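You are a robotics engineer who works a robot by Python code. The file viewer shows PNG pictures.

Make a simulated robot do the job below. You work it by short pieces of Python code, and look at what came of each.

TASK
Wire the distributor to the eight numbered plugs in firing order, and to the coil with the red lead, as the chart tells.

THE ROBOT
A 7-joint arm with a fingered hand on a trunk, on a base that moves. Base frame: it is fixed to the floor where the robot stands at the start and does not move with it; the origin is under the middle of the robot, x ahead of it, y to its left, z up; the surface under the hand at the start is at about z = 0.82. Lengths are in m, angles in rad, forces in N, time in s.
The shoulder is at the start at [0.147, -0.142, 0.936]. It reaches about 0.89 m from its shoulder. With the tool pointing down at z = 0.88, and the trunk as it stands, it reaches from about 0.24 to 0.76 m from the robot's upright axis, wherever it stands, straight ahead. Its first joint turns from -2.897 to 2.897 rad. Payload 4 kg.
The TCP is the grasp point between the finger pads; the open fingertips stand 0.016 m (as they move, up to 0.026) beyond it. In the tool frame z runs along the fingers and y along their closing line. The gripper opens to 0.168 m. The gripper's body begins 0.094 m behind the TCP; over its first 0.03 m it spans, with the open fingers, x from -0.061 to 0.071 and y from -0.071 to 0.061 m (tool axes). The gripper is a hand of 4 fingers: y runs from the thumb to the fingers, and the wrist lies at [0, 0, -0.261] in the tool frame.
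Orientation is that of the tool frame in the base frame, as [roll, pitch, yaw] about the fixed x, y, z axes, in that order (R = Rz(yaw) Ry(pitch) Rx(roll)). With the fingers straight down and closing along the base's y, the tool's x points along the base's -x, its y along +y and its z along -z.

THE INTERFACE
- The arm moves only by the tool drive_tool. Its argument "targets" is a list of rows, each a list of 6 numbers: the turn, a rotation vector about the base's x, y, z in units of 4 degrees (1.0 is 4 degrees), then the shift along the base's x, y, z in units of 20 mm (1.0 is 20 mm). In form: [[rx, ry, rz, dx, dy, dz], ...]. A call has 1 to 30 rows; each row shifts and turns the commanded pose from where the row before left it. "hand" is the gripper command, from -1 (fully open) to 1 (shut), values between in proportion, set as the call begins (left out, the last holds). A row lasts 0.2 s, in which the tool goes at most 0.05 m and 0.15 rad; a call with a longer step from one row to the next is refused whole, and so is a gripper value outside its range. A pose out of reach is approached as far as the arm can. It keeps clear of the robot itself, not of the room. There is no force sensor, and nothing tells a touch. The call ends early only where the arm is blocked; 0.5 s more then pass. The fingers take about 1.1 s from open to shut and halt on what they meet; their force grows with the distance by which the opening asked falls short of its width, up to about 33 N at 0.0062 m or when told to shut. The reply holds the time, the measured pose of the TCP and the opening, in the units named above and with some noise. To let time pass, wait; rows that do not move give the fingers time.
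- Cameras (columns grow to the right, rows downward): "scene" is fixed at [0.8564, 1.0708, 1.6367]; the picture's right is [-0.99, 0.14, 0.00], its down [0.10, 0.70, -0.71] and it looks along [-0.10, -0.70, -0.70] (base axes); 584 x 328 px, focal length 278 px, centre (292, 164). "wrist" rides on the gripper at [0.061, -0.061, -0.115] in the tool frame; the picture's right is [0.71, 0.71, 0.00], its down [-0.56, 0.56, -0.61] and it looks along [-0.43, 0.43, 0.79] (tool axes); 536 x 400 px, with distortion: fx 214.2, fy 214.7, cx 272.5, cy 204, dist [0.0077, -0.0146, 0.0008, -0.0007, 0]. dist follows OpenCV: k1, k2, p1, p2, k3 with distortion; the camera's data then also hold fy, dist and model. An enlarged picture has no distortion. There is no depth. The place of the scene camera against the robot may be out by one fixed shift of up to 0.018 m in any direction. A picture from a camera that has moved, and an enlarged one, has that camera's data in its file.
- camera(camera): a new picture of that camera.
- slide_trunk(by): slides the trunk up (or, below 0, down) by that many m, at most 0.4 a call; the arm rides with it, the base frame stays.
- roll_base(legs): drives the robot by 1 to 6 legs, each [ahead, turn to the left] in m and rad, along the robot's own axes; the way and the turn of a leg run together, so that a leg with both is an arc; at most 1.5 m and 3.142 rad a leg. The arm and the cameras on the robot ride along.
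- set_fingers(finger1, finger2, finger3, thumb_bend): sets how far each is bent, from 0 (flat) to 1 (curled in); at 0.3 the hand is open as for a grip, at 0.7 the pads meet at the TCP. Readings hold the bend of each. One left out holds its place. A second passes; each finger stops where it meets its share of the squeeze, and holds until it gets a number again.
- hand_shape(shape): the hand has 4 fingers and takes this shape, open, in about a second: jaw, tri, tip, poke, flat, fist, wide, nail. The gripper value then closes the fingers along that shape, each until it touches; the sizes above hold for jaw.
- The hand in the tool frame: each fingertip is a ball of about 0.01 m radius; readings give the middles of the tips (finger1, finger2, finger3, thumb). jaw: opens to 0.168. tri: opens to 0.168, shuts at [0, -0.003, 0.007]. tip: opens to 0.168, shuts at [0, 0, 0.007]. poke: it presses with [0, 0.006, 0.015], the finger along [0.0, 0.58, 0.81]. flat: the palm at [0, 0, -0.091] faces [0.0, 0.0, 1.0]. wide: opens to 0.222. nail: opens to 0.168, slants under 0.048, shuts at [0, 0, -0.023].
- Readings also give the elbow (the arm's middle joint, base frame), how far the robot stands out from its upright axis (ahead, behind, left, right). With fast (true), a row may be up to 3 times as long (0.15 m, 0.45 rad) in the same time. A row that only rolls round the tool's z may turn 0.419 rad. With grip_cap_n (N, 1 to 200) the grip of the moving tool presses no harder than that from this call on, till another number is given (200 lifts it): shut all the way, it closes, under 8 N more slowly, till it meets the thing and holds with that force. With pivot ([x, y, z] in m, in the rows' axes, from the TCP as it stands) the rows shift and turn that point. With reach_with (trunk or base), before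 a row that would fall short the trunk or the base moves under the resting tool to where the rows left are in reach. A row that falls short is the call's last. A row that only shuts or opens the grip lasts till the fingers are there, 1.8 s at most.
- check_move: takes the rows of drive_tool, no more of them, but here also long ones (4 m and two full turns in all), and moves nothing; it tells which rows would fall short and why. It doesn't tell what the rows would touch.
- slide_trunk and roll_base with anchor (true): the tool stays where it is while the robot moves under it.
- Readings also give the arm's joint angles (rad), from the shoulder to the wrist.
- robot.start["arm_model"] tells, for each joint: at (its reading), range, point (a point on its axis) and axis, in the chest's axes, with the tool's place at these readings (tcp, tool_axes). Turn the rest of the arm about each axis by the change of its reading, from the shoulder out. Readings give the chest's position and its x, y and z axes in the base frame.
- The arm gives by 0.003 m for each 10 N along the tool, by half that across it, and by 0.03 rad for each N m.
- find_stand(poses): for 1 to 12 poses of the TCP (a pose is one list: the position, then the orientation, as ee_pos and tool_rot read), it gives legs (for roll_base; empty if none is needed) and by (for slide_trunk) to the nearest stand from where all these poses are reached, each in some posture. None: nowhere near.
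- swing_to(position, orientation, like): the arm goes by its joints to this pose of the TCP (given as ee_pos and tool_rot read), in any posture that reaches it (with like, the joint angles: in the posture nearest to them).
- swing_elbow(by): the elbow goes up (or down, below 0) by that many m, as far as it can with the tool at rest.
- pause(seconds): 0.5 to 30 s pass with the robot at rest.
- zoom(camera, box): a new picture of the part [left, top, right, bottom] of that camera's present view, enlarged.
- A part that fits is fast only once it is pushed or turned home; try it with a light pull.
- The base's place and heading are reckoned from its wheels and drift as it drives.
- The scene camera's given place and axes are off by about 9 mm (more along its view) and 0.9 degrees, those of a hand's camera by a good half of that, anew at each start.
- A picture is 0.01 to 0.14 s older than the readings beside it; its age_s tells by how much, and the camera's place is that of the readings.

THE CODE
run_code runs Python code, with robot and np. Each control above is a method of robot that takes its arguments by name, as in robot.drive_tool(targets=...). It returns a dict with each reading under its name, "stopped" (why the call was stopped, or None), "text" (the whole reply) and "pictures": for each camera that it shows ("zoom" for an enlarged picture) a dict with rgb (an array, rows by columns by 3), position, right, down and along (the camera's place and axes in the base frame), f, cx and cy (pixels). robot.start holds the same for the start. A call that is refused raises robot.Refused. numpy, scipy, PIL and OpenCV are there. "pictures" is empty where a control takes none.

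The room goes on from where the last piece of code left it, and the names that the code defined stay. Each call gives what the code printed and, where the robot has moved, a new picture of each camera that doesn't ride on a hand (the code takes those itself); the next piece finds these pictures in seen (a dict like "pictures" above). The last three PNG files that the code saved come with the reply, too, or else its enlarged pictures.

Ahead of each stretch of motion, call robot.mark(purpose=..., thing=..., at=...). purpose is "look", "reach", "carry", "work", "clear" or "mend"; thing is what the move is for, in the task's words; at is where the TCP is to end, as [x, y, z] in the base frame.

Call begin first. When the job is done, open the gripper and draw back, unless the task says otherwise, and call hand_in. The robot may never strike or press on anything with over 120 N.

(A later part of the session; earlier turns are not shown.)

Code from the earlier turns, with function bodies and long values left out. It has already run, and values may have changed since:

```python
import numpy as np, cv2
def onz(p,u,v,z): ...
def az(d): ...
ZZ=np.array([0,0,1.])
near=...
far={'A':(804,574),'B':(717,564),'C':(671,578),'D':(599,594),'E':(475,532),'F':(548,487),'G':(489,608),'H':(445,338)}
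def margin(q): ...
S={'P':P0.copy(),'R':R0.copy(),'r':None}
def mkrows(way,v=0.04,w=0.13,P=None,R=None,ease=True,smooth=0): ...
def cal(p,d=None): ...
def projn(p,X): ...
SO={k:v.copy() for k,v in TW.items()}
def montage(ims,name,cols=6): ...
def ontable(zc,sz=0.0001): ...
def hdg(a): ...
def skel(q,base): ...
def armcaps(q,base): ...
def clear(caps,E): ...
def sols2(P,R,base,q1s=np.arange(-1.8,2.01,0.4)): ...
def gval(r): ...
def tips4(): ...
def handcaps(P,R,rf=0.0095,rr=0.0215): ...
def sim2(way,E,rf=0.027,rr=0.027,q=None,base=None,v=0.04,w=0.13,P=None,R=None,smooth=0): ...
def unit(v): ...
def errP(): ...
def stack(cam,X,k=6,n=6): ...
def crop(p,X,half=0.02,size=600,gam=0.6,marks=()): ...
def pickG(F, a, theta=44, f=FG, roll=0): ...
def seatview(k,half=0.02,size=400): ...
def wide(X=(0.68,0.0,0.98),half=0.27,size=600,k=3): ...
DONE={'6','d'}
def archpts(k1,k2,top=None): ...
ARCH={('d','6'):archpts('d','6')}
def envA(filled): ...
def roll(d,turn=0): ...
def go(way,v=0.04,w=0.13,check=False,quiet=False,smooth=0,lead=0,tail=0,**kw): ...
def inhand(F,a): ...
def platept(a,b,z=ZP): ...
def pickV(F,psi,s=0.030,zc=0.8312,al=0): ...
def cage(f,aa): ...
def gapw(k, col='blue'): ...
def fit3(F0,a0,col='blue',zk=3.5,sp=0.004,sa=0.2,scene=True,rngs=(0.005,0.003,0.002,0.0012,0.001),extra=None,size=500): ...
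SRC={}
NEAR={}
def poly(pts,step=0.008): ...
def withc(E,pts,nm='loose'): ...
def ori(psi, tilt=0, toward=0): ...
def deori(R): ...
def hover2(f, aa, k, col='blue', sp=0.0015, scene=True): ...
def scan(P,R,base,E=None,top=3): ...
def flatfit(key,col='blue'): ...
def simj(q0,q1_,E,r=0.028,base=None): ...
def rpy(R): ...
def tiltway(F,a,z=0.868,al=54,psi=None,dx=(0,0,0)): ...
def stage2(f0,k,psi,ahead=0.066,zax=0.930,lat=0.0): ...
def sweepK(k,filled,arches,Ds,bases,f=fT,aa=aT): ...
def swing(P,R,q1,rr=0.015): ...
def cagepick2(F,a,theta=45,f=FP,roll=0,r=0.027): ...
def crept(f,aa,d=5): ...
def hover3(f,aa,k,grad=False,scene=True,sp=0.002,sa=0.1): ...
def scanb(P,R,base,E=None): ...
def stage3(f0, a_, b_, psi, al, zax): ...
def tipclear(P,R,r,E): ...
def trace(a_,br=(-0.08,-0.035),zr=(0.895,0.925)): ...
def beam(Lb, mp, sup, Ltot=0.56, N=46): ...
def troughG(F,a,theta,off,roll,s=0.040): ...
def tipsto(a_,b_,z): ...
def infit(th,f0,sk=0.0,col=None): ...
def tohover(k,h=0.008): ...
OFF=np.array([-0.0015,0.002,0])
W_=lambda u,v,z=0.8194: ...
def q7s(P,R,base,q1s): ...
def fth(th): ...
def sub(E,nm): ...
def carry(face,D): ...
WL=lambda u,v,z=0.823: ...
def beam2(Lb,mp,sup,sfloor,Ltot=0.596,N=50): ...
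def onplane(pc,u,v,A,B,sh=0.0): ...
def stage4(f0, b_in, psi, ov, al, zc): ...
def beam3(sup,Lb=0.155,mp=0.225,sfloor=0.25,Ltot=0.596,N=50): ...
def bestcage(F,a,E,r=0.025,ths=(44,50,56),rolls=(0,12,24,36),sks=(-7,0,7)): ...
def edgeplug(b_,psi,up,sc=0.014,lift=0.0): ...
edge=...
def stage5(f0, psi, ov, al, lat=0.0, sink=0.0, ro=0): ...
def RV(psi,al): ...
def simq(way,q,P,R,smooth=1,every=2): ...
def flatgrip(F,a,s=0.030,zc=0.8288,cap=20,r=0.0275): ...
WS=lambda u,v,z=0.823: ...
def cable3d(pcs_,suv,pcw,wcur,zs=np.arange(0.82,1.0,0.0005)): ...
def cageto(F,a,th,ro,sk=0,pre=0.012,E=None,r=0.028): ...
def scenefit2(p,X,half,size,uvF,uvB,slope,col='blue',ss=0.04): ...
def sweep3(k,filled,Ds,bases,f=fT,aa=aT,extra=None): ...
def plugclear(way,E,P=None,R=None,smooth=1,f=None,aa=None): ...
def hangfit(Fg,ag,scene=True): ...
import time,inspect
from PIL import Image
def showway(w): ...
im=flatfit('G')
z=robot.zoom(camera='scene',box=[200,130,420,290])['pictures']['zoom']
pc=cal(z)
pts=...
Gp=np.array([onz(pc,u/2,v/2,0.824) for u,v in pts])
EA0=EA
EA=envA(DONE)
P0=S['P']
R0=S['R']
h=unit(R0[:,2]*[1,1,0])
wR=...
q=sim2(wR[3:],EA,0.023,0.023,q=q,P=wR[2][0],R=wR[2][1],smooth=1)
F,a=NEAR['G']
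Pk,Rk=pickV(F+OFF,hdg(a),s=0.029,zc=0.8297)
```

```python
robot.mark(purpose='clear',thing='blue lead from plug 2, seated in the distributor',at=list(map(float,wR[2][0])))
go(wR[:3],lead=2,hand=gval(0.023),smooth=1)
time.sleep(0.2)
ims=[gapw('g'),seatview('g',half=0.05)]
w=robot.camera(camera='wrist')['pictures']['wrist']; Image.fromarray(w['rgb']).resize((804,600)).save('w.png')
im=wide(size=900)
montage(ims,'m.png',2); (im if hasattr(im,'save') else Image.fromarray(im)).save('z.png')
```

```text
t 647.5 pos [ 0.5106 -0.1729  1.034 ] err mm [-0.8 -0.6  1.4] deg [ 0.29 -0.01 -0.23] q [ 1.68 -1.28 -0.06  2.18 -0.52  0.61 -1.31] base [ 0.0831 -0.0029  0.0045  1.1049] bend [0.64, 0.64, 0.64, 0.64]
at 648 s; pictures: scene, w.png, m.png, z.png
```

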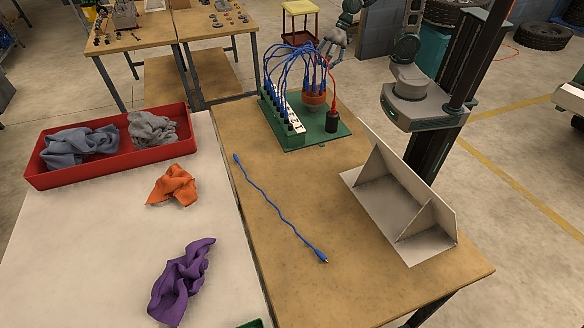

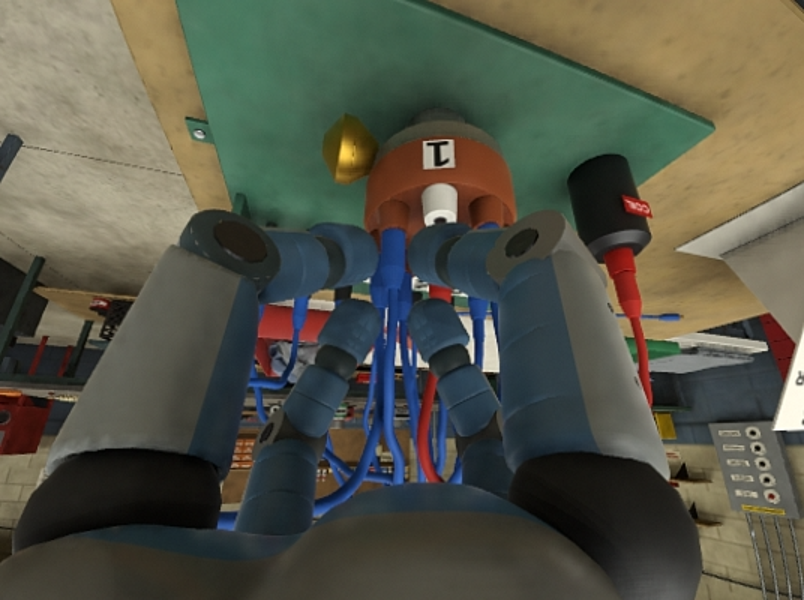

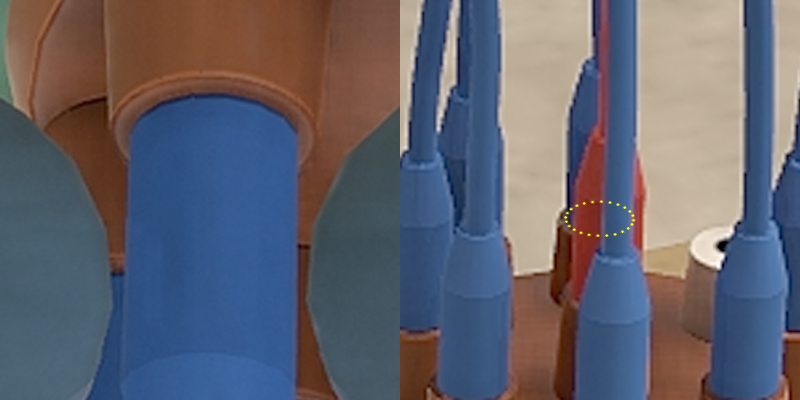

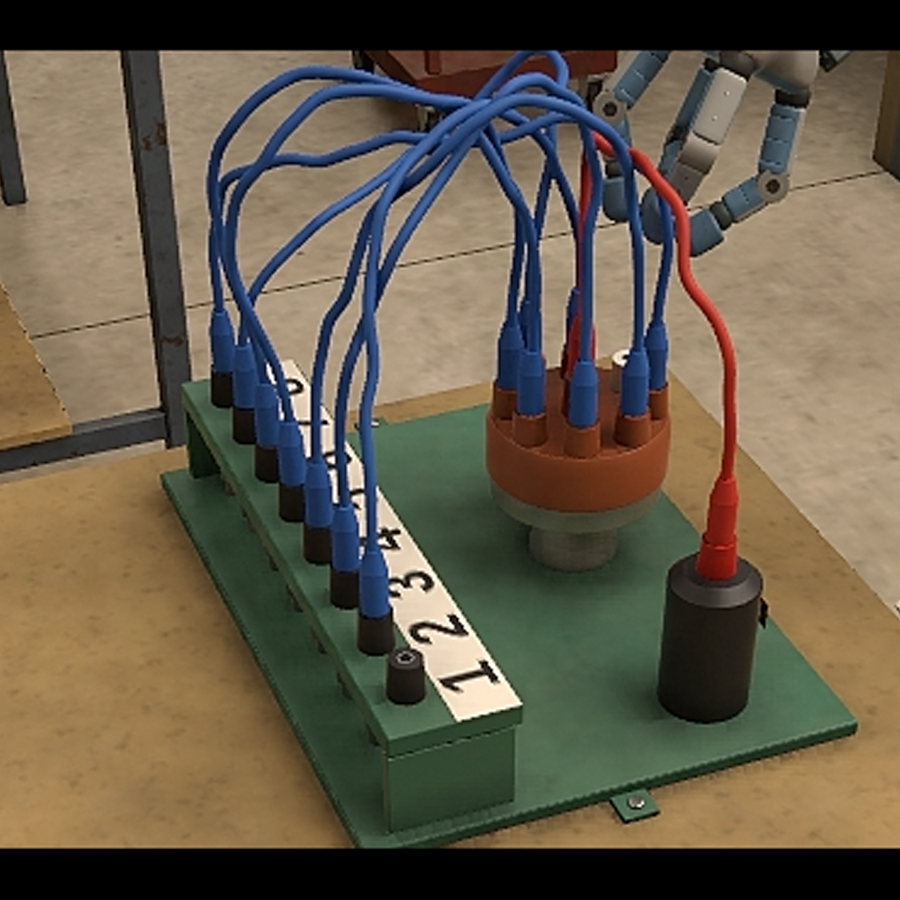

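```python
zz=robot.zoom(camera='scene',box=[240,30,380,135])['pictures']['zoom']; pcA=cal(zz); print(zz['rgb'].shape)
from PIL import ImageDraw
k=2.5; im=Image.fromarray(zz['rgb']).resize((int(zz['rgb'].shape[1]*k),int(zz['rgb'].shape[0]*k)),Image.LANCZOS); d=ImageDraw.Draw(im)
for X in ARCH[('g','2')]:
    u,v=projn(pcA,X)*k; d.ellipse([u-1.5,v-1.5,u+1.5,v+1.5],fill='yellow')
im.save('z.png'); print(ARCH[('g','2')][:,2].max())
```

```text
(328, 584, 3)
1.174332284979676
at 648 s; pictures: z.png
```

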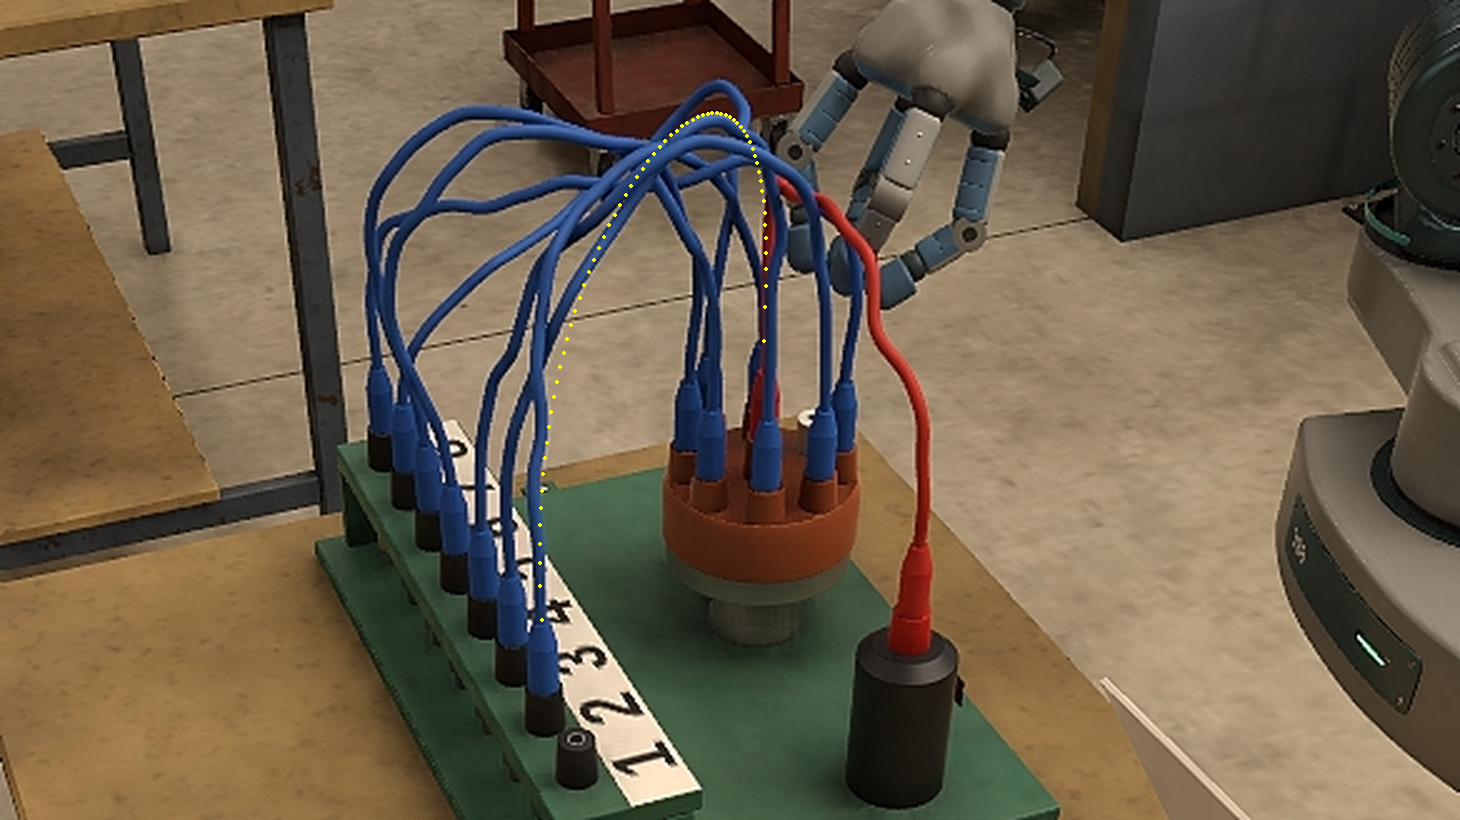

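```python
ARCH[('g','2')]=np.concatenate([archpts('g','2'),archpts('g','2',top=0.205)]); EA=envA(DONE); EAe=withc(EA,edge,'edge'); EO=(EAe[0]+OFF,EAe[1])
dx=0.238-S['base'][0]; b=(0.238,-0.002,0.0045,1.105)
for qq in sols2(Pk,Rk,b,[-1.1,-1.0,-0.9,-0.8,-0.7,-0.6]): print(np.round(qq,2),round(margin(qq),2),skel(qq,b),clear(armcaps(qq,b),EA))
qe=sim2(wR[3:],EA,0.0275,0.0275,smooth=1)
Pp0=Pk+[-dx,0,0.09]
for q1 in (-0.7,-0.85):
    qb=sols2(Pp0,Rk,S['base'],[q1])[0]; o=simj(qe,qb,EAe,r=0.0275); print(np.round(qb,2),np.round(o[::4],3).tolist())
    print(min(skel(qe+(qb-qe)*t,S['base']).min() for t in np.linspace(0,1,20)))
    print([round(clear(armcaps(qb,(bx,-0.002,0.0045,1.105)),EA)[0],3) for bx in (0.1,0.15,0.2,0.238)],[round(skel(qb,(bx,-0.002,0.0045,1.105)).min(),3) for bx in (0.1,0.15,0.2,0.238)])
```

```text
[-0.7   0.53  1.28  0.58 -0.    1.28 -2.53] 0.47 [0.2   0.243 0.397 0.46 ] (0.0403723981277843, 'upper', 'archC')
[-0.6   0.41  1.21  0.72 -0.    1.21 -2.5 ] 0.5 [0.213 0.256 0.4   0.46 ] (0.03090189889407327, 'link1', 'Pcoil')
rows 9 unreached 0 margin 0.39 skel 0.171 arm (0.186, 'link1', 'cap') hand (0.0314, 'tip3', 'Pg', array([ 0.503, -0.166,  1.041])) q [ 0.64 -1.4   0.38  1.29 -0.    1.47 -1.5 ]
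arm (0.086, 'upper', 'archC') hand (0.041, 'tip1', 'edge')
[-0.7   0.53  1.22  0.39  0.    1.54 -2.53] [[0.58, 0.19, 1.08], [0.65, 0.21, 1.063], [0.709, 0.223, 1.041], [0.757, 0.23, 1.017], [0.79, 0.228, 0.989], [0.807, 0.218, 0.958], [0.808, 0.198, 0.926]]
0.171
[0.082, 0.069, 0.055, 0.044] [np.float64(0.187), np.float64(0.192), np.float64(0.197), np.float64(0.201)]
Traceback (most recent call last):
  File "code431", line 7, in <module>
    qb=sols2(Pp0,Rk,S['base'],[q1])[0]; o=simj(qe,qb,EAe,r=0.0275); print(np.round(qb,2),np.round(o[::4],3).tolist())
       ~~~~~~~~~~~~~~~~~~~~~~~~~~~~^^^
IndexError: list index out of range
at 648 s; pictures: none, as the robot has not moved
```

```python
robot.mark(purpose='reach',thing='last blue lead, its near end',at=list(map(float,Pk)))
go(wR[3:],smooth=1,hand=gval(0.0275))
swing(Pp0,Rk,-0.68,rr=0.0275)
roll(dx)
F,a=NEAR['G']
F,a,ims=fit3(F+OFF,a,scene=False,extra=lambda F,a:ontable(0.8277)(F,a),zk=3)
print(F-NEAR['G'][0],tips4())
w=robot.camera(camera='wrist')['pictures']['wrist']; Image.fromarray(w['rgb']).resize((804,600)).save('w.png')
montage(ims,'m.png',1)
```

```text
t 650.6 pos [0.5797 0.1933 1.0793] err mm [-0.3  3.3 -0.7] deg [ 0.15  0.05 -0.15] q [ 0.66 -1.43  0.42  1.25 -0.01  1.48 -1.49] base [ 0.0816 -0.0021  0.0045  1.104 ] bend [0.62, 0.62, 0.62, 0.61]
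arm (0.086, 'upper', 'archC') hand (0.041, 'tip1', 'plate')
t 654.1 pos [0.8065 0.1985 0.9266] err mm [-1.4  0.3  0.4] deg [-0.06 -0.13 -0.09] q [-0.65  0.47  1.16  0.49  0.02  1.49 -2.53] base [ 0.0819 -0.0028  0.0045  1.1018] bend [0.62, 0.62, 0.62, 0.61]
t 655.5 pos [0.9581 0.1979 0.9267] err mm [-0.8 -0.   0.5] deg [ 0.07  0.01 -0.14] q [-0.65  0.47  1.16  0.49  0.    1.49 -2.51] base [ 0.2324 -0.0016  0.0024  1.1029] bend [0.62, 0.62, 0.62, 0.61]
F [0.9715 0.1703 0.8277] heading 289.6 slope -0.0 cone z 0.8277 [(117, 0.07)]
[-0.0031 -0.0001 -0.    ] r [26.6 26.6 26.5 27.3] z [6.3 7.  6.9 5.7] lat [ 0.3 -0.1  0.4 -0.3] zW [0.9204 0.9197 0.9198 0.921 ]
at 656 s; pictures: scene, w.png, m.png
```

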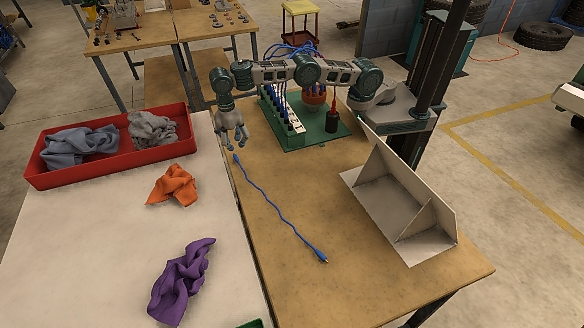

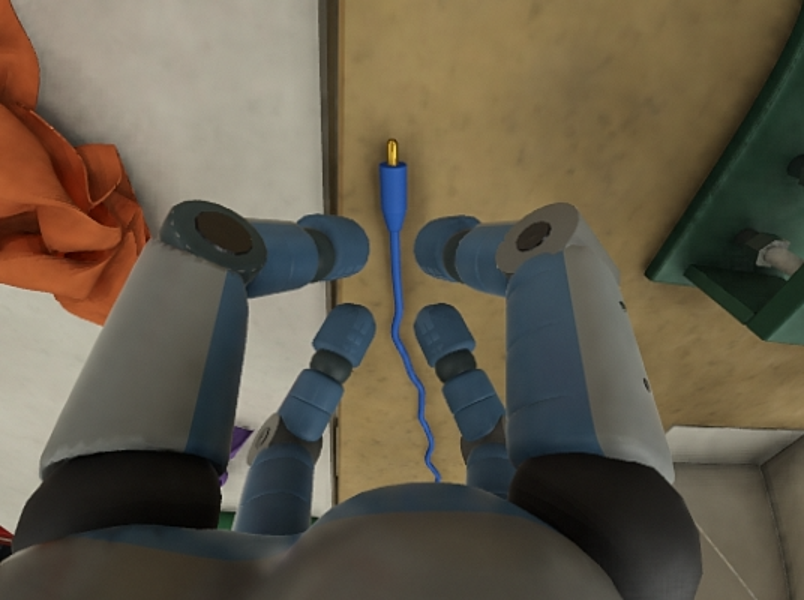

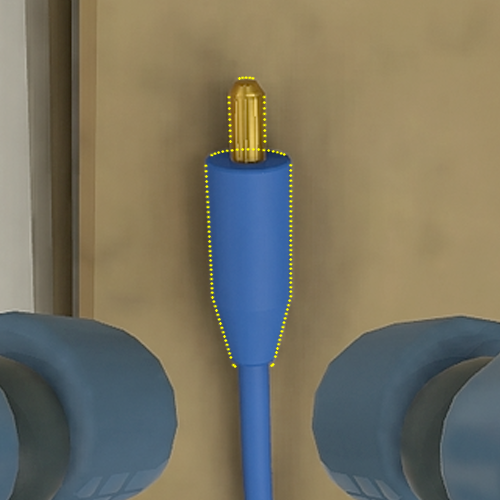

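```python
Pk,Rk=pickV(F,hdg(a),s=0.029,zc=0.8297); e=errP().copy(); print(Pk,e)
way=[(Pk-e+[0,0,0.02],Rk,0.028),(Pk-e+[0,0,0.002],Rk,0.009)]
sim2(way,EA,0.0275,0.0275)
go(way,smooth=1)
print(tips4())
F2,a2,ims=fit3(F,a,scene=False,extra=lambda F,a:ontable(0.8277)(F,a),zk=2.8)
f,aa=inhand(F2,a2); print(np.round(f*1000,1),aa); montage(ims,'m.png',1)
```

```text
[0.9617 0.1976 0.8362] [-0.0008 -0.      0.0005]
rows 3 unreached 0 margin 0.46 skel 0.201 arm (0.035, 'upper', 'archC') hand (0.154, 'prox2', 'board', array([0.962, 0.198, 0.838])) q [-0.67  0.5   1.31  0.51 -0.    1.32 -2.52]
t 657.2 pos [0.9631 0.1989 0.8386] err mm [0.6 1.3 0.9] deg [ 0.07  0.01 -0.31] q [-0.67  0.5   1.3   0.52 -0.    1.32 -2.52] base [ 0.2335 -0.0018  0.0027  1.1018] bend [0.62, 0.62, 0.62, 0.61]
r [26.6 26.6 26.5 27.3] z [6.3 7.  6.9 5.7] lat [ 0.3 -0.1  0.4 -0.3] zW [0.8323 0.8316 0.8317 0.8329]
F [0.9717 0.1679 0.8277] heading 289.8 slope -0.0 cone z 0.8277 [(96, 0.05)]
[32.1  2.1 10.9] [ 1.     -0.0087 -0.0013]
at 657 s; pictures: scene, m.png
```

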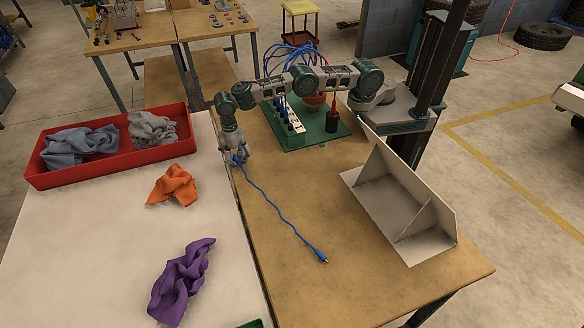

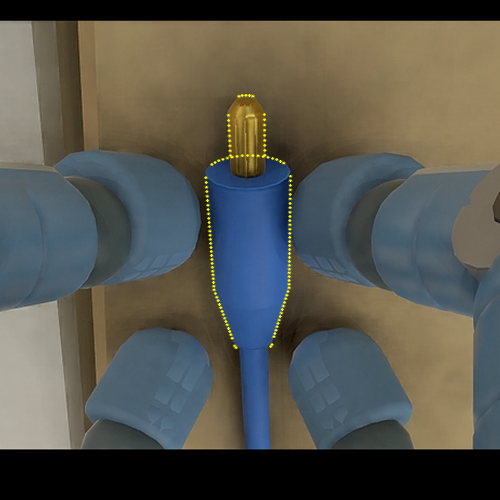

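```python
go([(S['P']+0.002*az(289.8)+[0,0,-0.0011],Rk,0.003)],quiet=True)
print(np.round(errP()*1000,1),tips4())
F2,a2,ims=fit3(F2,a2,scene=False,extra=lambda F,a:ontable(0.8277)(F,a),zk=2.8)
f,aa=inhand(F2,a2); print(np.round(f*1000,1),aa); montage(ims,'m.png',1)
```

```text
[0.3 0.5 1.8] r [26.6 26.6 26.5 27.3] z [6.3 7.  6.9 5.7] lat [ 0.3 -0.1  0.4 -0.3] zW [0.8321 0.8314 0.8315 0.8327]
F [0.9727 0.1693 0.8277] heading 289.8 slope -0.0 cone z 0.8277 [(90, 0.06)]
[28.6  0.3 10.7] [ 1.     -0.0079 -0.0013]
at 658 s; pictures: scene, m.png
```

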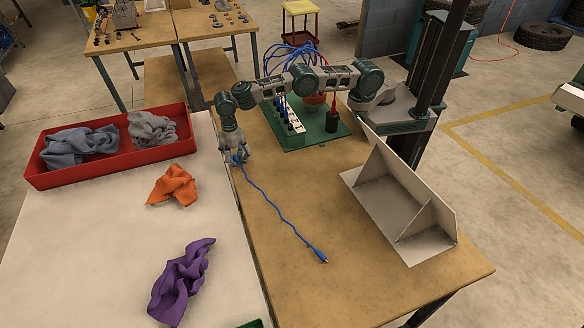

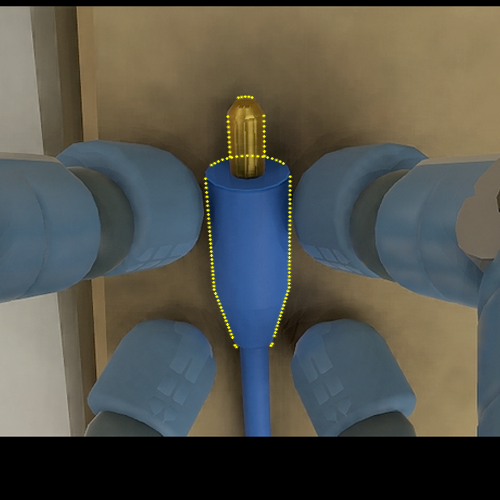

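```python
go([(S['P']+[0,0,-0.0004],Rk,0.002)],hand=1.0,grip_cap_n=15,tail=4,quiet=True)
print(np.round(errP()*1000,1),tips4())
F2,a2,ims=fit3(F2,a2,scene=False,zk=2.8,sp=0.002,sa=0.05)
f,aa=inhand(F2,a2); print(np.round(f*1000,1),aa); cage(f,aa); montage(ims,'m.png',1)
```

```text
[-0.8  1.3  1.5] r [21.1 17.3 17.1 20.9] z [5.1 6.3 5.4 4.9] lat [0.1 0.5 0.1 0.2] zW [0.8326 0.8314 0.8323 0.8328]
F [0.9716 0.1697 0.8294] heading 289.8 slope -2.8 cone z 0.8274 [(44, 0.09)]
[28.9  0.4  8.2] [ 0.9986 -0.0075 -0.0515]
front s 13.9 off -4.0 lat 14.8; rear s 40.8 off -4.5 lat 12.3;
at 659 s; pictures: scene, m.png
```

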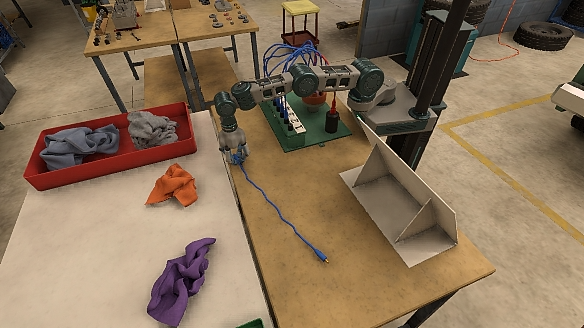

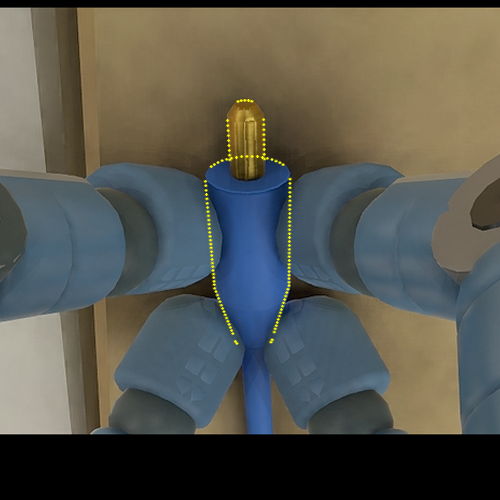

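```python
f0=np.array([0.029,0,0.009]); OFF[:]=[-0.003,0.0,0]; EO=(EAe[0]+OFF,EAe[1])
Ps,Rs,Fs,cone,wl=stage4(f0,-0.006,216,0.057,17,0.910); Ps=Ps+OFF; print(Ps,Fs,cone,wl)
P0=S['P']
wS=[(P0+[-0.002,0,0.018],Rk,0.012),(np.array([0.92,0.205,0.925]),RV(278,3),0.04),(np.array([0.83,0.2,0.972]),RV(255,3),0.045),(np.array([0.745,0.18,0.978]),RV(232,8),0.04),(np.array([0.665,0.135,0.968]),RV(222,14),0.035)]
q=sim2(wS,EO,0.021,0.021,smooth=1)
for Po,ps_,al in [((0.622,0.025,0.958),232,30),((0.617,0.025,0.958),236,26),((0.615,0.025,0.955),240,25),((0.612,0.03,0.955),240,28),((0.612,0.03,0.955),232,22)]:
    wO=[(np.array(Po)+OFF,RV(ps_,al),0.035),(Ps+[0.002,-0.004,0.028],RV(217,20),0.025),(Ps,Rs,0.012)]
    print(Po,ps_,al)
    q2=sim2(wO[:1],EO,0.021,0.021,q=q,P=wS[-1][0],R=wS[-1][1])
    print('   at overshoot',sorted([(round(clear([c],EO)[0],4),)+clear([c],EO)[1:] for c in handcaps(*wO[0][:2],0.021,0.021)])[:3],plugclear(wO,EO,P=wS[-1][0],R=wS[-1][1],f=f0,aa=np.array([1,0,0.])))
    sim2(wO[1:],EO,0.021,0.021,q=q2,P=wO[0][0],R=wO[0][1])
```

```text
[0.6106 0.0913 0.9227] [0.589  0.0734 0.9226] [0.6223 0.0976 0.91  ] 0.056921086482314434
rows 11 unreached 0 margin 0.46 skel 0.174 arm (0.039, 'upper', 'archC') hand (0.0212, 'tip3', 't1', array([0.684, 0.145, 0.97 ])) q [-1.78  1.65  0.65  1.31  0.65  1.35 -2.01]
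(0.622, 0.025, 0.958) 232 30
rows 3 unreached 0 margin 0.46 skel 0.215 arm (0.045, 'j6', 'archg') hand (0.0138, 'lobe', 'archg', array([0.631, 0.052, 0.96 ])) q [-1.54  1.48  0.58  1.62  1.    1.11 -2.51]
   at overshoot [(0.0162, 'cam', 'archC'), (0.0168, 'lobe', 'archg'), (0.0173, 'j7', 'archg')] (0.01657143019164642, 'plug', 'coil', [0.611, 0.091, 0.923])
rows 4 unreached 0 margin 0.46 skel 0.213 arm (0.046, 'j6', 'archg') hand (0.0104, 'cam', 'archC', array([0.611, 0.091, 0.928])) q [-1.93  1.89  0.63  1.51  0.48  1.21 -1.8 ]
(0.617, 0.025, 0.958) 236 26
rows 3 unreached 0 margin 0.50 skel 0.215 arm (0.047, 'j6', 'archg') hand (0.0043, 'cam', 'archC', array([0.614, 0.025, 0.958])) q [-1.67  1.64  0.54  1.63  0.88  1.09 -2.5 ]
   at overshoot [(0.0043, 'cam', 'archC'), (0.0243, 'lobe', 'archC'), (0.0256, 'j7', 'archg')] (0.01657143019164642, 'plug', 'coil', [0.611, 0.091, 0.923])
rows 4 unreached 0 margin 0.45 skel 0.212 arm (0.046, 'j6', 'archg') hand (0.0039, 'cam', 'archC', array([0.614, 0.042, 0.956])) q [-1.95  1.91  0.64  1.5   0.48  1.22 -1.81]
(0.615, 0.025, 0.955) 240 25
rows 3 unreached 0 margin 0.49 skel 0.215 arm (0.05, 'j6', 'archg') hand (0.0034, 'cam', 'archC', array([0.612, 0.025, 0.955])) q [-1.74  1.71  0.53  1.64  0.83  1.06 -2.52]
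   at overshoot [(0.0034, 'cam', 'archC'), (0.02, 'lobe', 'archC'), (0.0268, 'prox1', 'archC')] (0.01657143019164642, 'plug', 'coil', [0.611, 0.091, 0.923])
rows 5 unreached 0 margin 0.44 skel 0.212 arm (0.046, 'j6', 'archg') hand (0.0017, 'cam', 'archC', array([0.612, 0.049, 0.953])) q [-1.95  1.91  0.64  1.49  0.49  1.22 -1.81]
(0.612, 0.03, 0.955) 240 28
rows 4 unreached 0 margin 0.47 skel 0.207 arm (0.059, 'j6', 'archg') hand (0.0064, 'cam', 'archC', array([0.609, 0.03 , 0.955])) q [-1.7   1.62  0.54  1.66  0.9   1.06 -2.53]
   at overshoot [(0.0064, 'cam', 'archC'), (0.0252, 'lobe', 'archC'), (0.0304, 'prox1', 'archC')] (0.01657143019164642, 'plug', 'coil', [0.611, 0.091, 0.923])
rows 5 unreached 0 margin 0.45 skel 0.207 arm (0.046, 'j6', 'archg') hand (0.005, 'cam', 'archC', array([0.61 , 0.043, 0.954])) q [-1.94  1.91  0.64  1.5   0.48  1.21 -1.81]
(0.612, 0.03, 0.955) 232 22
rows 2 unreached 0 margin 0.58 skel 0.216 arm (0.041, 'j6', 'archg') hand (-0.0039, 'cam', 'archC', array([0.609, 0.03 , 0.955])) q [-1.77  1.77  0.54  1.6   0.77  1.13 -2.38]
   at overshoot [(-0.0039, 'cam', 'archC'), (0.0194, 'lobe', 'archC'), (0.026, 'prox1', 'archC')] (0.01657143019164642, 'plug', 'coil', [0.611, 0.091, 0.923])
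rows 4 unreached 0 margin 0.43 skel 0.212 arm (0.043, 'j6', 'archg') hand (-0.0054, 'cam', 'archC', array([0.609, 0.036, 0.955])) q [-1.97  1.92  0.65  1.48  0.49  1.22 -1.82]
at 659 s; pictures: none, as the robot has not moved
```

```python
robot.mark(purpose='carry',thing='last blue lead, toward plug 1',at=list(map(float,Ps)))
go(wS,smooth=1)
print(tips4())
w=robot.camera(camera='wrist')['pictures']['wrist']; Image.fromarray(w['rgb']).resize((804,600)).save('w.png')
z=robot.zoom(camera='scene',box=[200,70,440,280])['pictures']['zoom']; Image.fromarray(z['rgb']).resize((1460,820),Image.LANCZOS).save('z.png')
wO=[(np.array((0.622,0.025,0.958))+OFF,RV(232,30),0.035),(Ps+[0.002,-0.004,0.028],RV(217,20),0.025),(Ps,Rs,0.012)]
sim2(wO,EO,0.021,0.021); go(wO,check=True)
```

```text
t 662.6 pos [0.6646 0.1338 0.9689] err mm [-0.4 -1.2  0.9] deg [0.17 0.11 0.02] q [-1.77  1.64  0.64  1.31  0.65  1.35 -2.01] base [ 0.2331 -0.0023  0.0026  1.1007] bend [0.65, 0.67, 0.67, 0.63]
r [21.1 17.3 17.1 20.9] z [5.1 6.3 5.4 4.9] lat [0.1 0.5 0.1 0.2] zW [0.9676 0.96   0.9607 0.9677]
rows 7 unreached 0 margin 0.47 skel 0.213 arm (0.045, 'j6', 'archg') hand (0.0104, 'cam', 'archC', array([0.611, 0.09 , 0.928])) q [-1.92  1.88  0.62  1.52  0.48  1.21 -1.8 ]
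10 every row is in reach
fingertips at the last pose, as now bent (base frame): [[0.59, 0.094, 0.922], [0.612, 0.107, 0.914], [0.627, 0.087, 0.914], [0.608, 0.07, 0.923]]
at 663 s; pictures: scene, w.png, z.png
```

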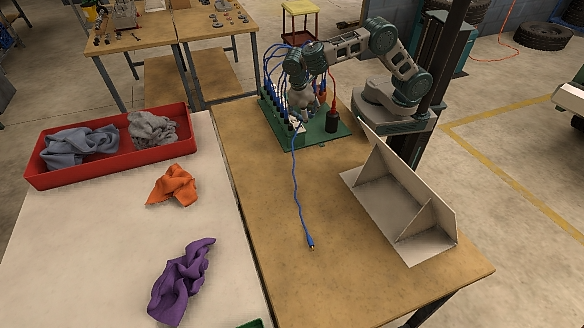

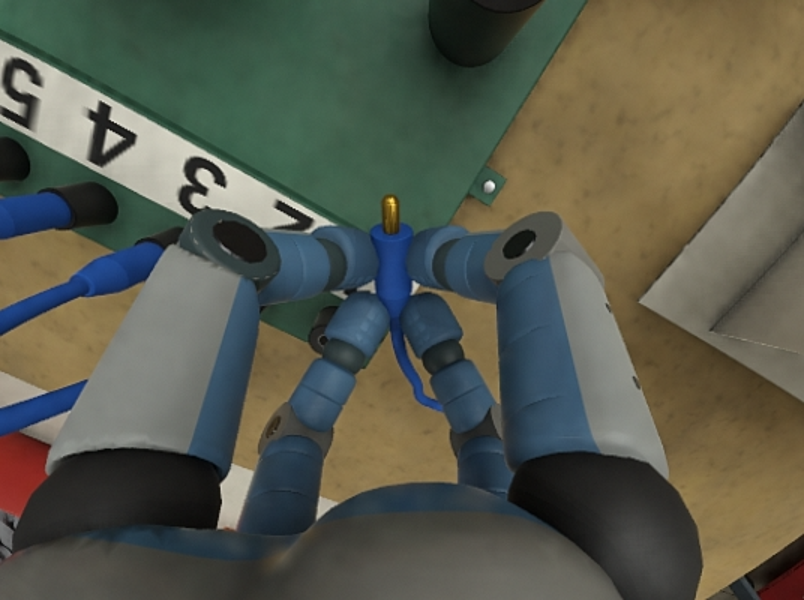

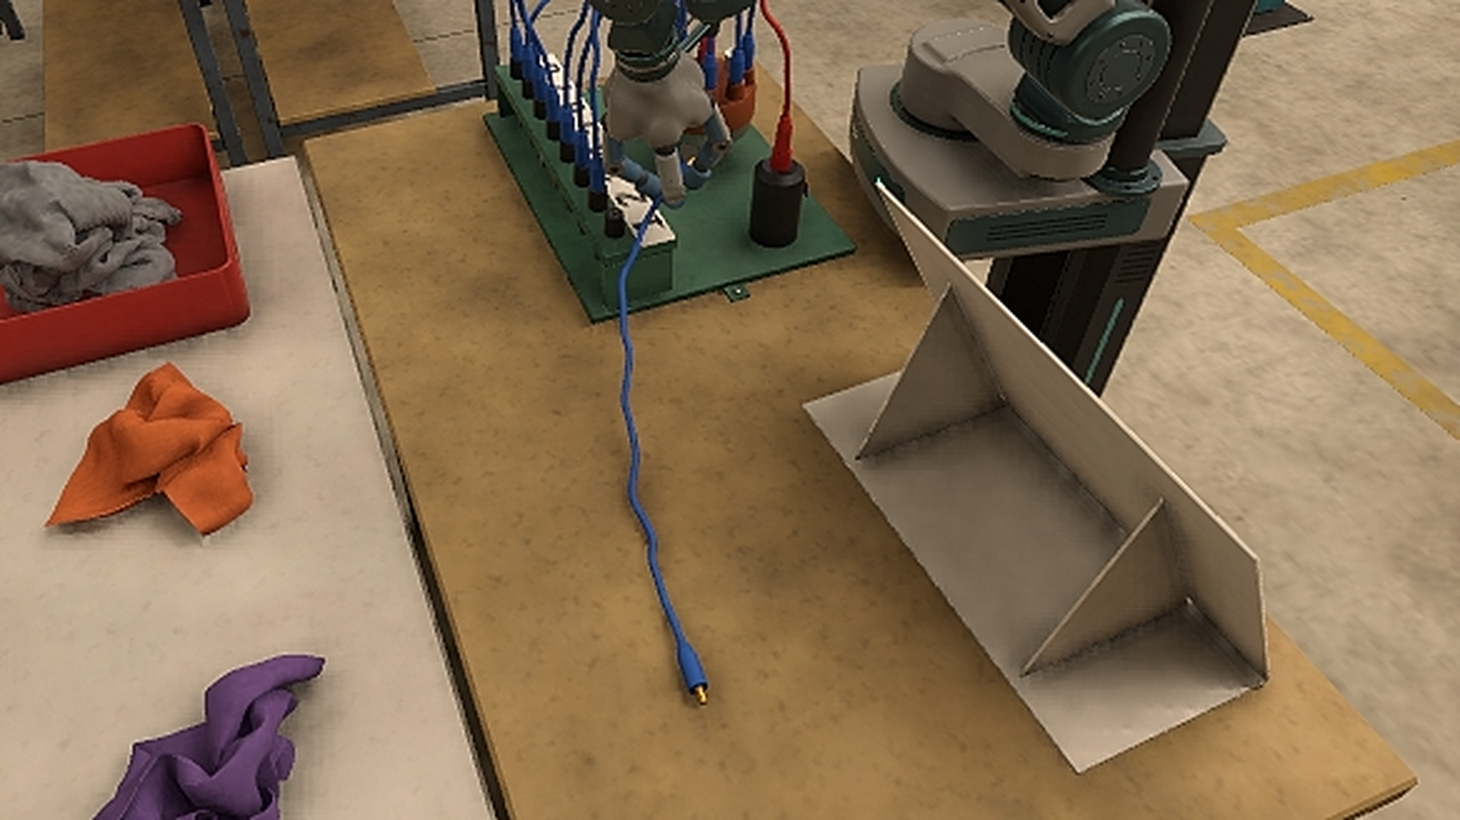

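```python
go(wO,smooth=0)
print(tips4())
time.sleep(0.2)
w=robot.camera(camera='wrist')['pictures']['wrist']; Image.fromarray(w['rgb']).resize((804,600)).save('w.png')
z=robot.zoom(camera='scene',box=[250,90,390,260])['pictures']['zoom']; Image.fromarray(z['rgb']).resize((1460,820),Image.LANCZOS).save('z.png')
p=stack('scene',np.array([0.67,0.14,0.90]),n=3); im=crop(p,np.array([0.67,0.14,0.90]),half=0.1,size=800,gam=0.8); montage([im],'m.png',1)
```

```text
t 665.0 pos [0.6102 0.0916 0.9241] err mm [-0.4  0.3  1.4] deg [-0.12  0.18 -0.15] q [-1.94  1.9   0.64  1.5   0.49  1.22 -1.81] base [ 0.2332 -0.0023  0.0026  1.1014] bend [0.65, 0.67, 0.67, 0.63]
r [21.1 17.3 15.6 20.9] z [5.1 6.3 5.8 4.9] lat [ 0.1  0.5 -0.4  0.2] zW [0.9236 0.9146 0.9154 0.9238]
at 665 s; pictures: scene, w.png, z.png, m.png
```

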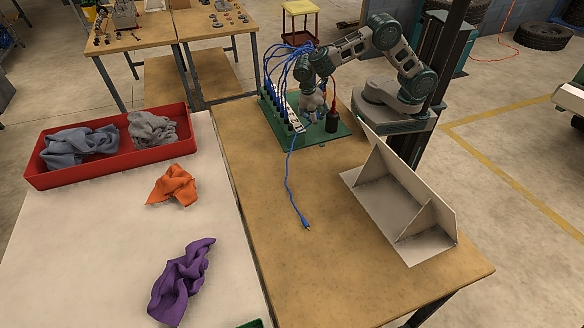

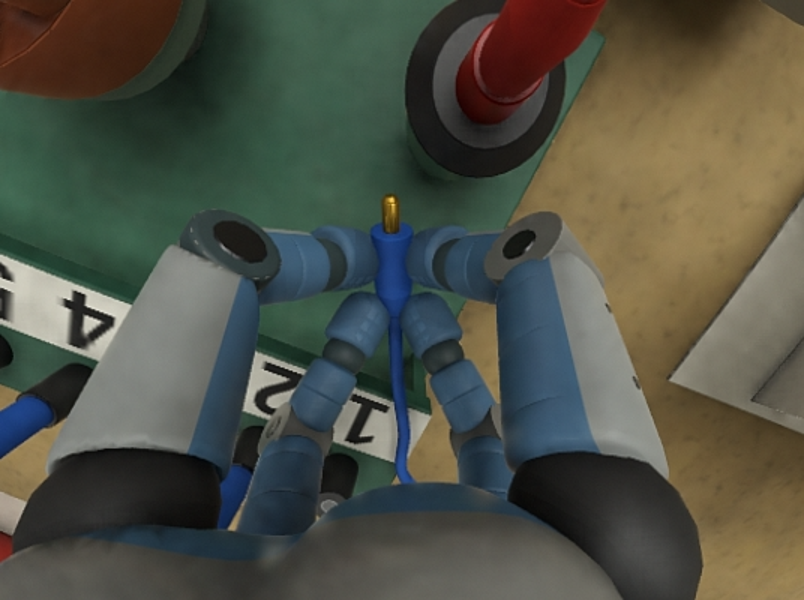

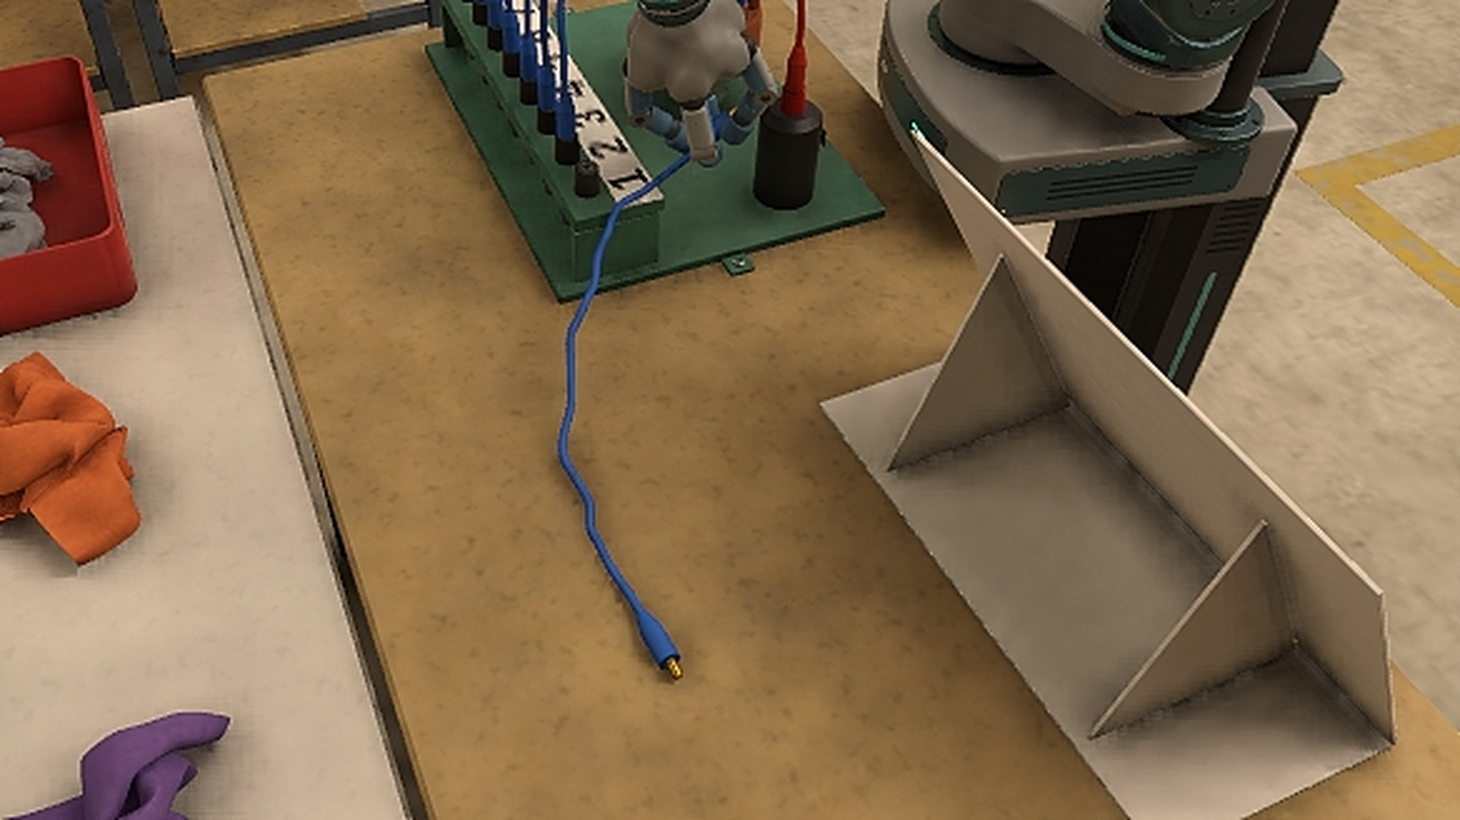

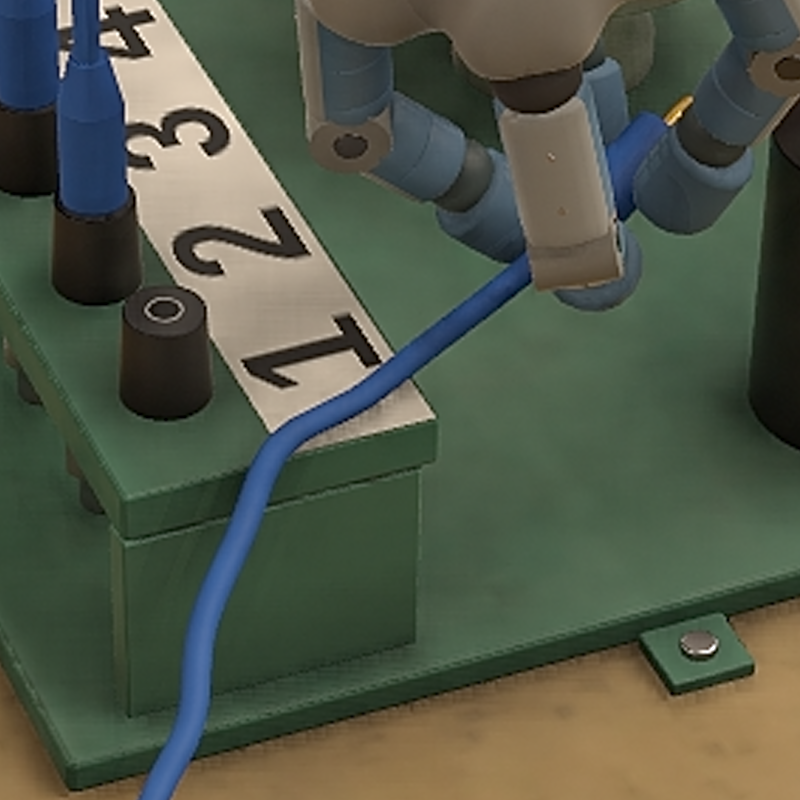

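```python
robot.mark(purpose='reach',thing='last blue lead, change to the pressing grip',at=list(map(float,Ps+[0,-0.01,-0.01])))
go([(S['P']+[0,0,-0.006],S['R'],0.002)],hand=gval(0.028),tail=2)
time.sleep(0.5)
print(tips4())
w=robot.camera(camera='wrist')['pictures']['wrist']; Image.fromarray(w['rgb']).resize((804,600)).save('w.png')
p=stack('scene',np.array([0.65,0.11,0.90]),n=3); im=crop(p,np.array([0.65,0.11,0.90]),half=0.1,size=800,gam=0.8); montage([im],'m.png',1)
```

```text
t 666.9 pos [0.6123 0.0914 0.9183] err mm [1.7 0.1 1.6] deg [-0.12  0.18 -0.09] q [-1.94  1.9   0.65  1.5   0.47  1.21 -1.8 ] base [ 0.233  -0.0024  0.0027  1.1014] bend [0.61, 0.61, 0.61, 0.62]
r [27.1 27.9 28.  28.6] z [7.6 6.1 5.9 7.6] lat [-0.5  0.1  0.3  0.1] zW [0.9168 0.9067 0.9067 0.917 ]
at 668 s; pictures: scene, w.png, m.png
```

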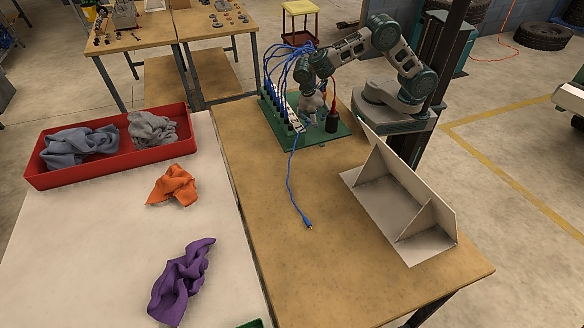

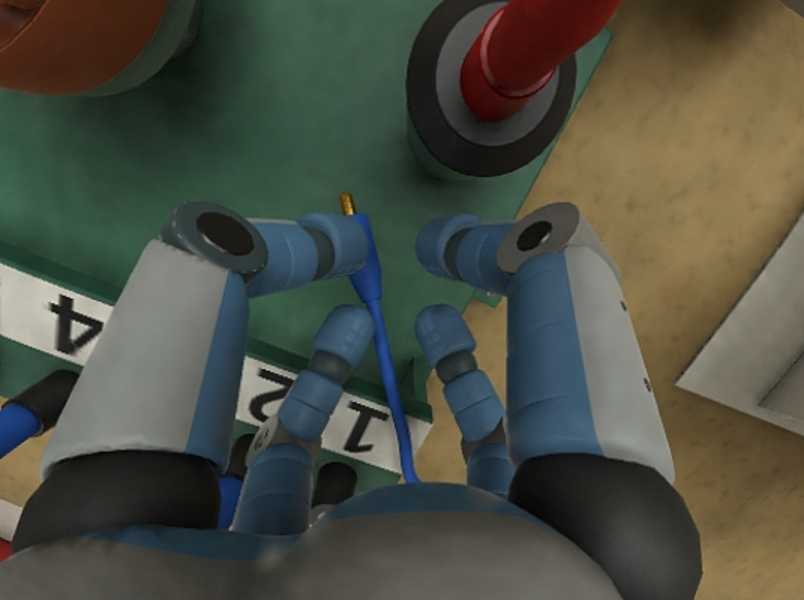

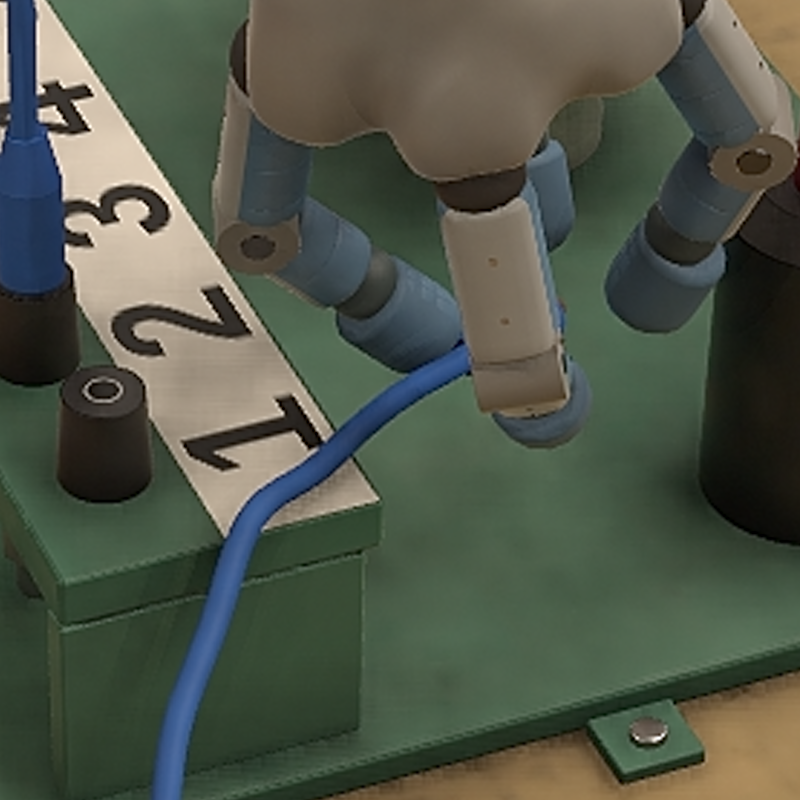

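```python
ag=az(230)*np.cos(np.radians(17))-ZZ*np.sin(np.radians(17))
F,a,ims=hangfit(np.array([0.596,0.060,0.888]),ag)
montage(ims,'m.png',2)
```

```text
[0.6004 0.0565 0.8781] 232.4 24.4 [0.6243 0.0875 0.8959] [(88, 0.05)]
front s 29.1 off -30.3 lat 19.5; rear s 58.7 off -5.4 lat 19.7;
at 668 s; pictures: m.png
```

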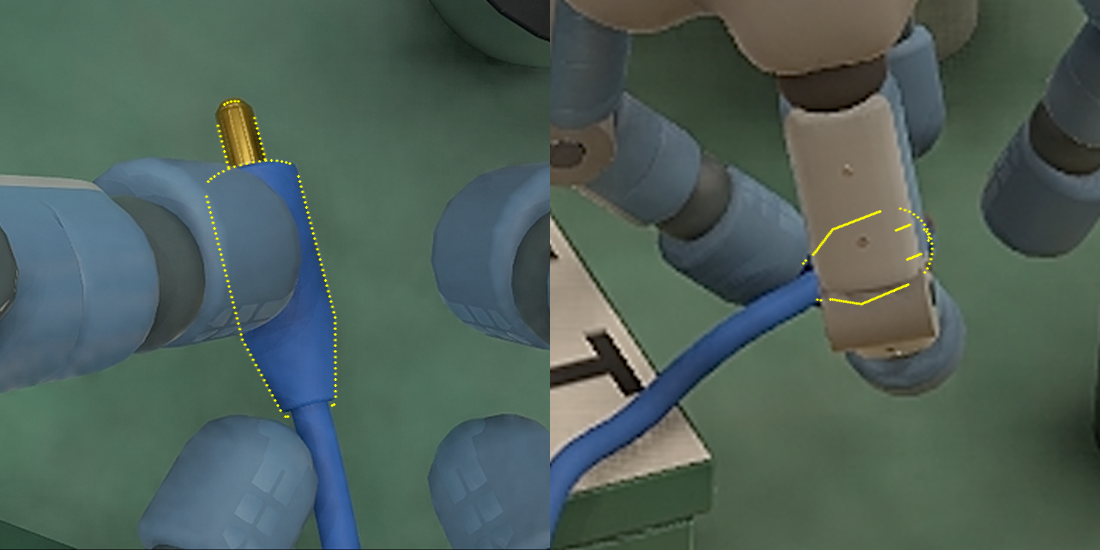

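```python
o=bestcage(F,a,EO,r=0.028,ths=(42,46,50),rolls=(0,9,18,27),sks=(-5,0,5))
for x in o[:14]: print(x)
print([x for x in o if x[1]==46 and x[3]==0])
for ro in (9,18):
    Pk,Rk=pickG(F,a,46,f=fth(46),roll=ro); print(Pk,deori(Rk),S['Pm'])
    n=-Rk[:,2]; n=unit(n-a*(n@a)*0.8); way=[(Pk+0.012*n,Rk,0.012),(Pk,Rk,0.007)]
    sim2(way,EO,0.028,0.028)
    pl=poly([F+0.015*a,F-0.028*a],0.002); cb=poly([F-0.043*a,np.array([0.645,0.112,0.906]),np.array([0.665,0.135,0.908])],0.002)
    rows,pp,RR=mkrows(way,0.003,0.02)
    print([ (round((clear(handcaps(P,R,0.028,0.028),(pl,['pl']*len(pl)))[0]-0.0085)*1000,1),round((clear(handcaps(P,R,0.028,0.028),(cb,['cb']*len(cb)))[0]-0.0033)*1000,1)) for P,R in zip(pp[::2],RR[::2].as_matrix())])
```

```text
(8.4, 46, 27, 5, 'dist3', 'plate')
(6.2, 42, 27, 5, 'dist3', 'plate')
(6.1, 42, 27, 0, 'dist3', 'plate')
(5.6, 46, 27, 0, 'dist1', 'coil')
(4.1, 46, 18, 5, 'dist3', 'plate')
(3.9, 42, 27, -5, 'dist1', 'coil')
(3.7, 46, 18, 0, 'dist3', 'plate')
(3.5, 50, 27, 5, 'cam', 'Pcoil')
(2.1, 50, 18, 5, 'cam', 'archC')
(2.1, 50, 9, 5, 'dist3', 'plate')
(1.8, 46, 18, -5, 'dist1', 'coil')
(1.7, 42, 18, 5, 'dist3', 'plate')
(1.5, 50, 9, 0, 'dist3', 'plate')
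(1.5, 50, 9, -5, 'dist3', 'plate')
[(5.6, 46, 27, 0, 'dist1', 'coil'), (3.7, 46, 18, 0, 'dist3', 'plate'), (-1.0, 46, 9, 0, 'dist3', 'plate'), (-5.7, 46, 0, 0, 'dist3', 'plate')]
[0.6167 0.0796 0.8994] (np.float64(227.2), np.float64(20.9), np.float64(250.8)) [0.6123 0.0914 0.9183]
rows 3 unreached 0 margin 0.46 skel 0.167 arm (0.048, 'j6', 'archg') hand (-0.001, 'dist3', 'plate', array([0.617, 0.08 , 0.899])) q [-2.02  1.88  0.66  1.58  0.61  0.98 -1.96]
[(9.2, -0.7), (9.2, 0.2), (9.3, 1.4), (9.4, 2.5), (9.6, 3.7), (9.9, 4.9), (10.2, 6.0), (10.3, 7.0), (8.6, 9.9)]
[0.6158 0.0804 0.8992] (np.float64(222.1), np.float64(24.5), np.float64(264.8)) [0.6123 0.0914 0.9183]
rows 4 unreached 0 margin 0.45 skel 0.14 arm (0.05, 'j6', 'archg') hand (0.0037, 'dist3', 'plate', array([0.616, 0.08 , 0.899])) q [-2.11  1.89  0.66  1.62  0.67  0.88 -1.82]
[(9.2, -0.7), (9.2, 0.1), (9.3, 1.2), (9.4, 2.2), (9.5, 3.2), (9.7, 4.1), (9.9, 5.0), (10.1, 5.9), (10.3, 6.8), (10.6, 8.6)]
at 668 s; pictures: none, as the robot has not moved
```

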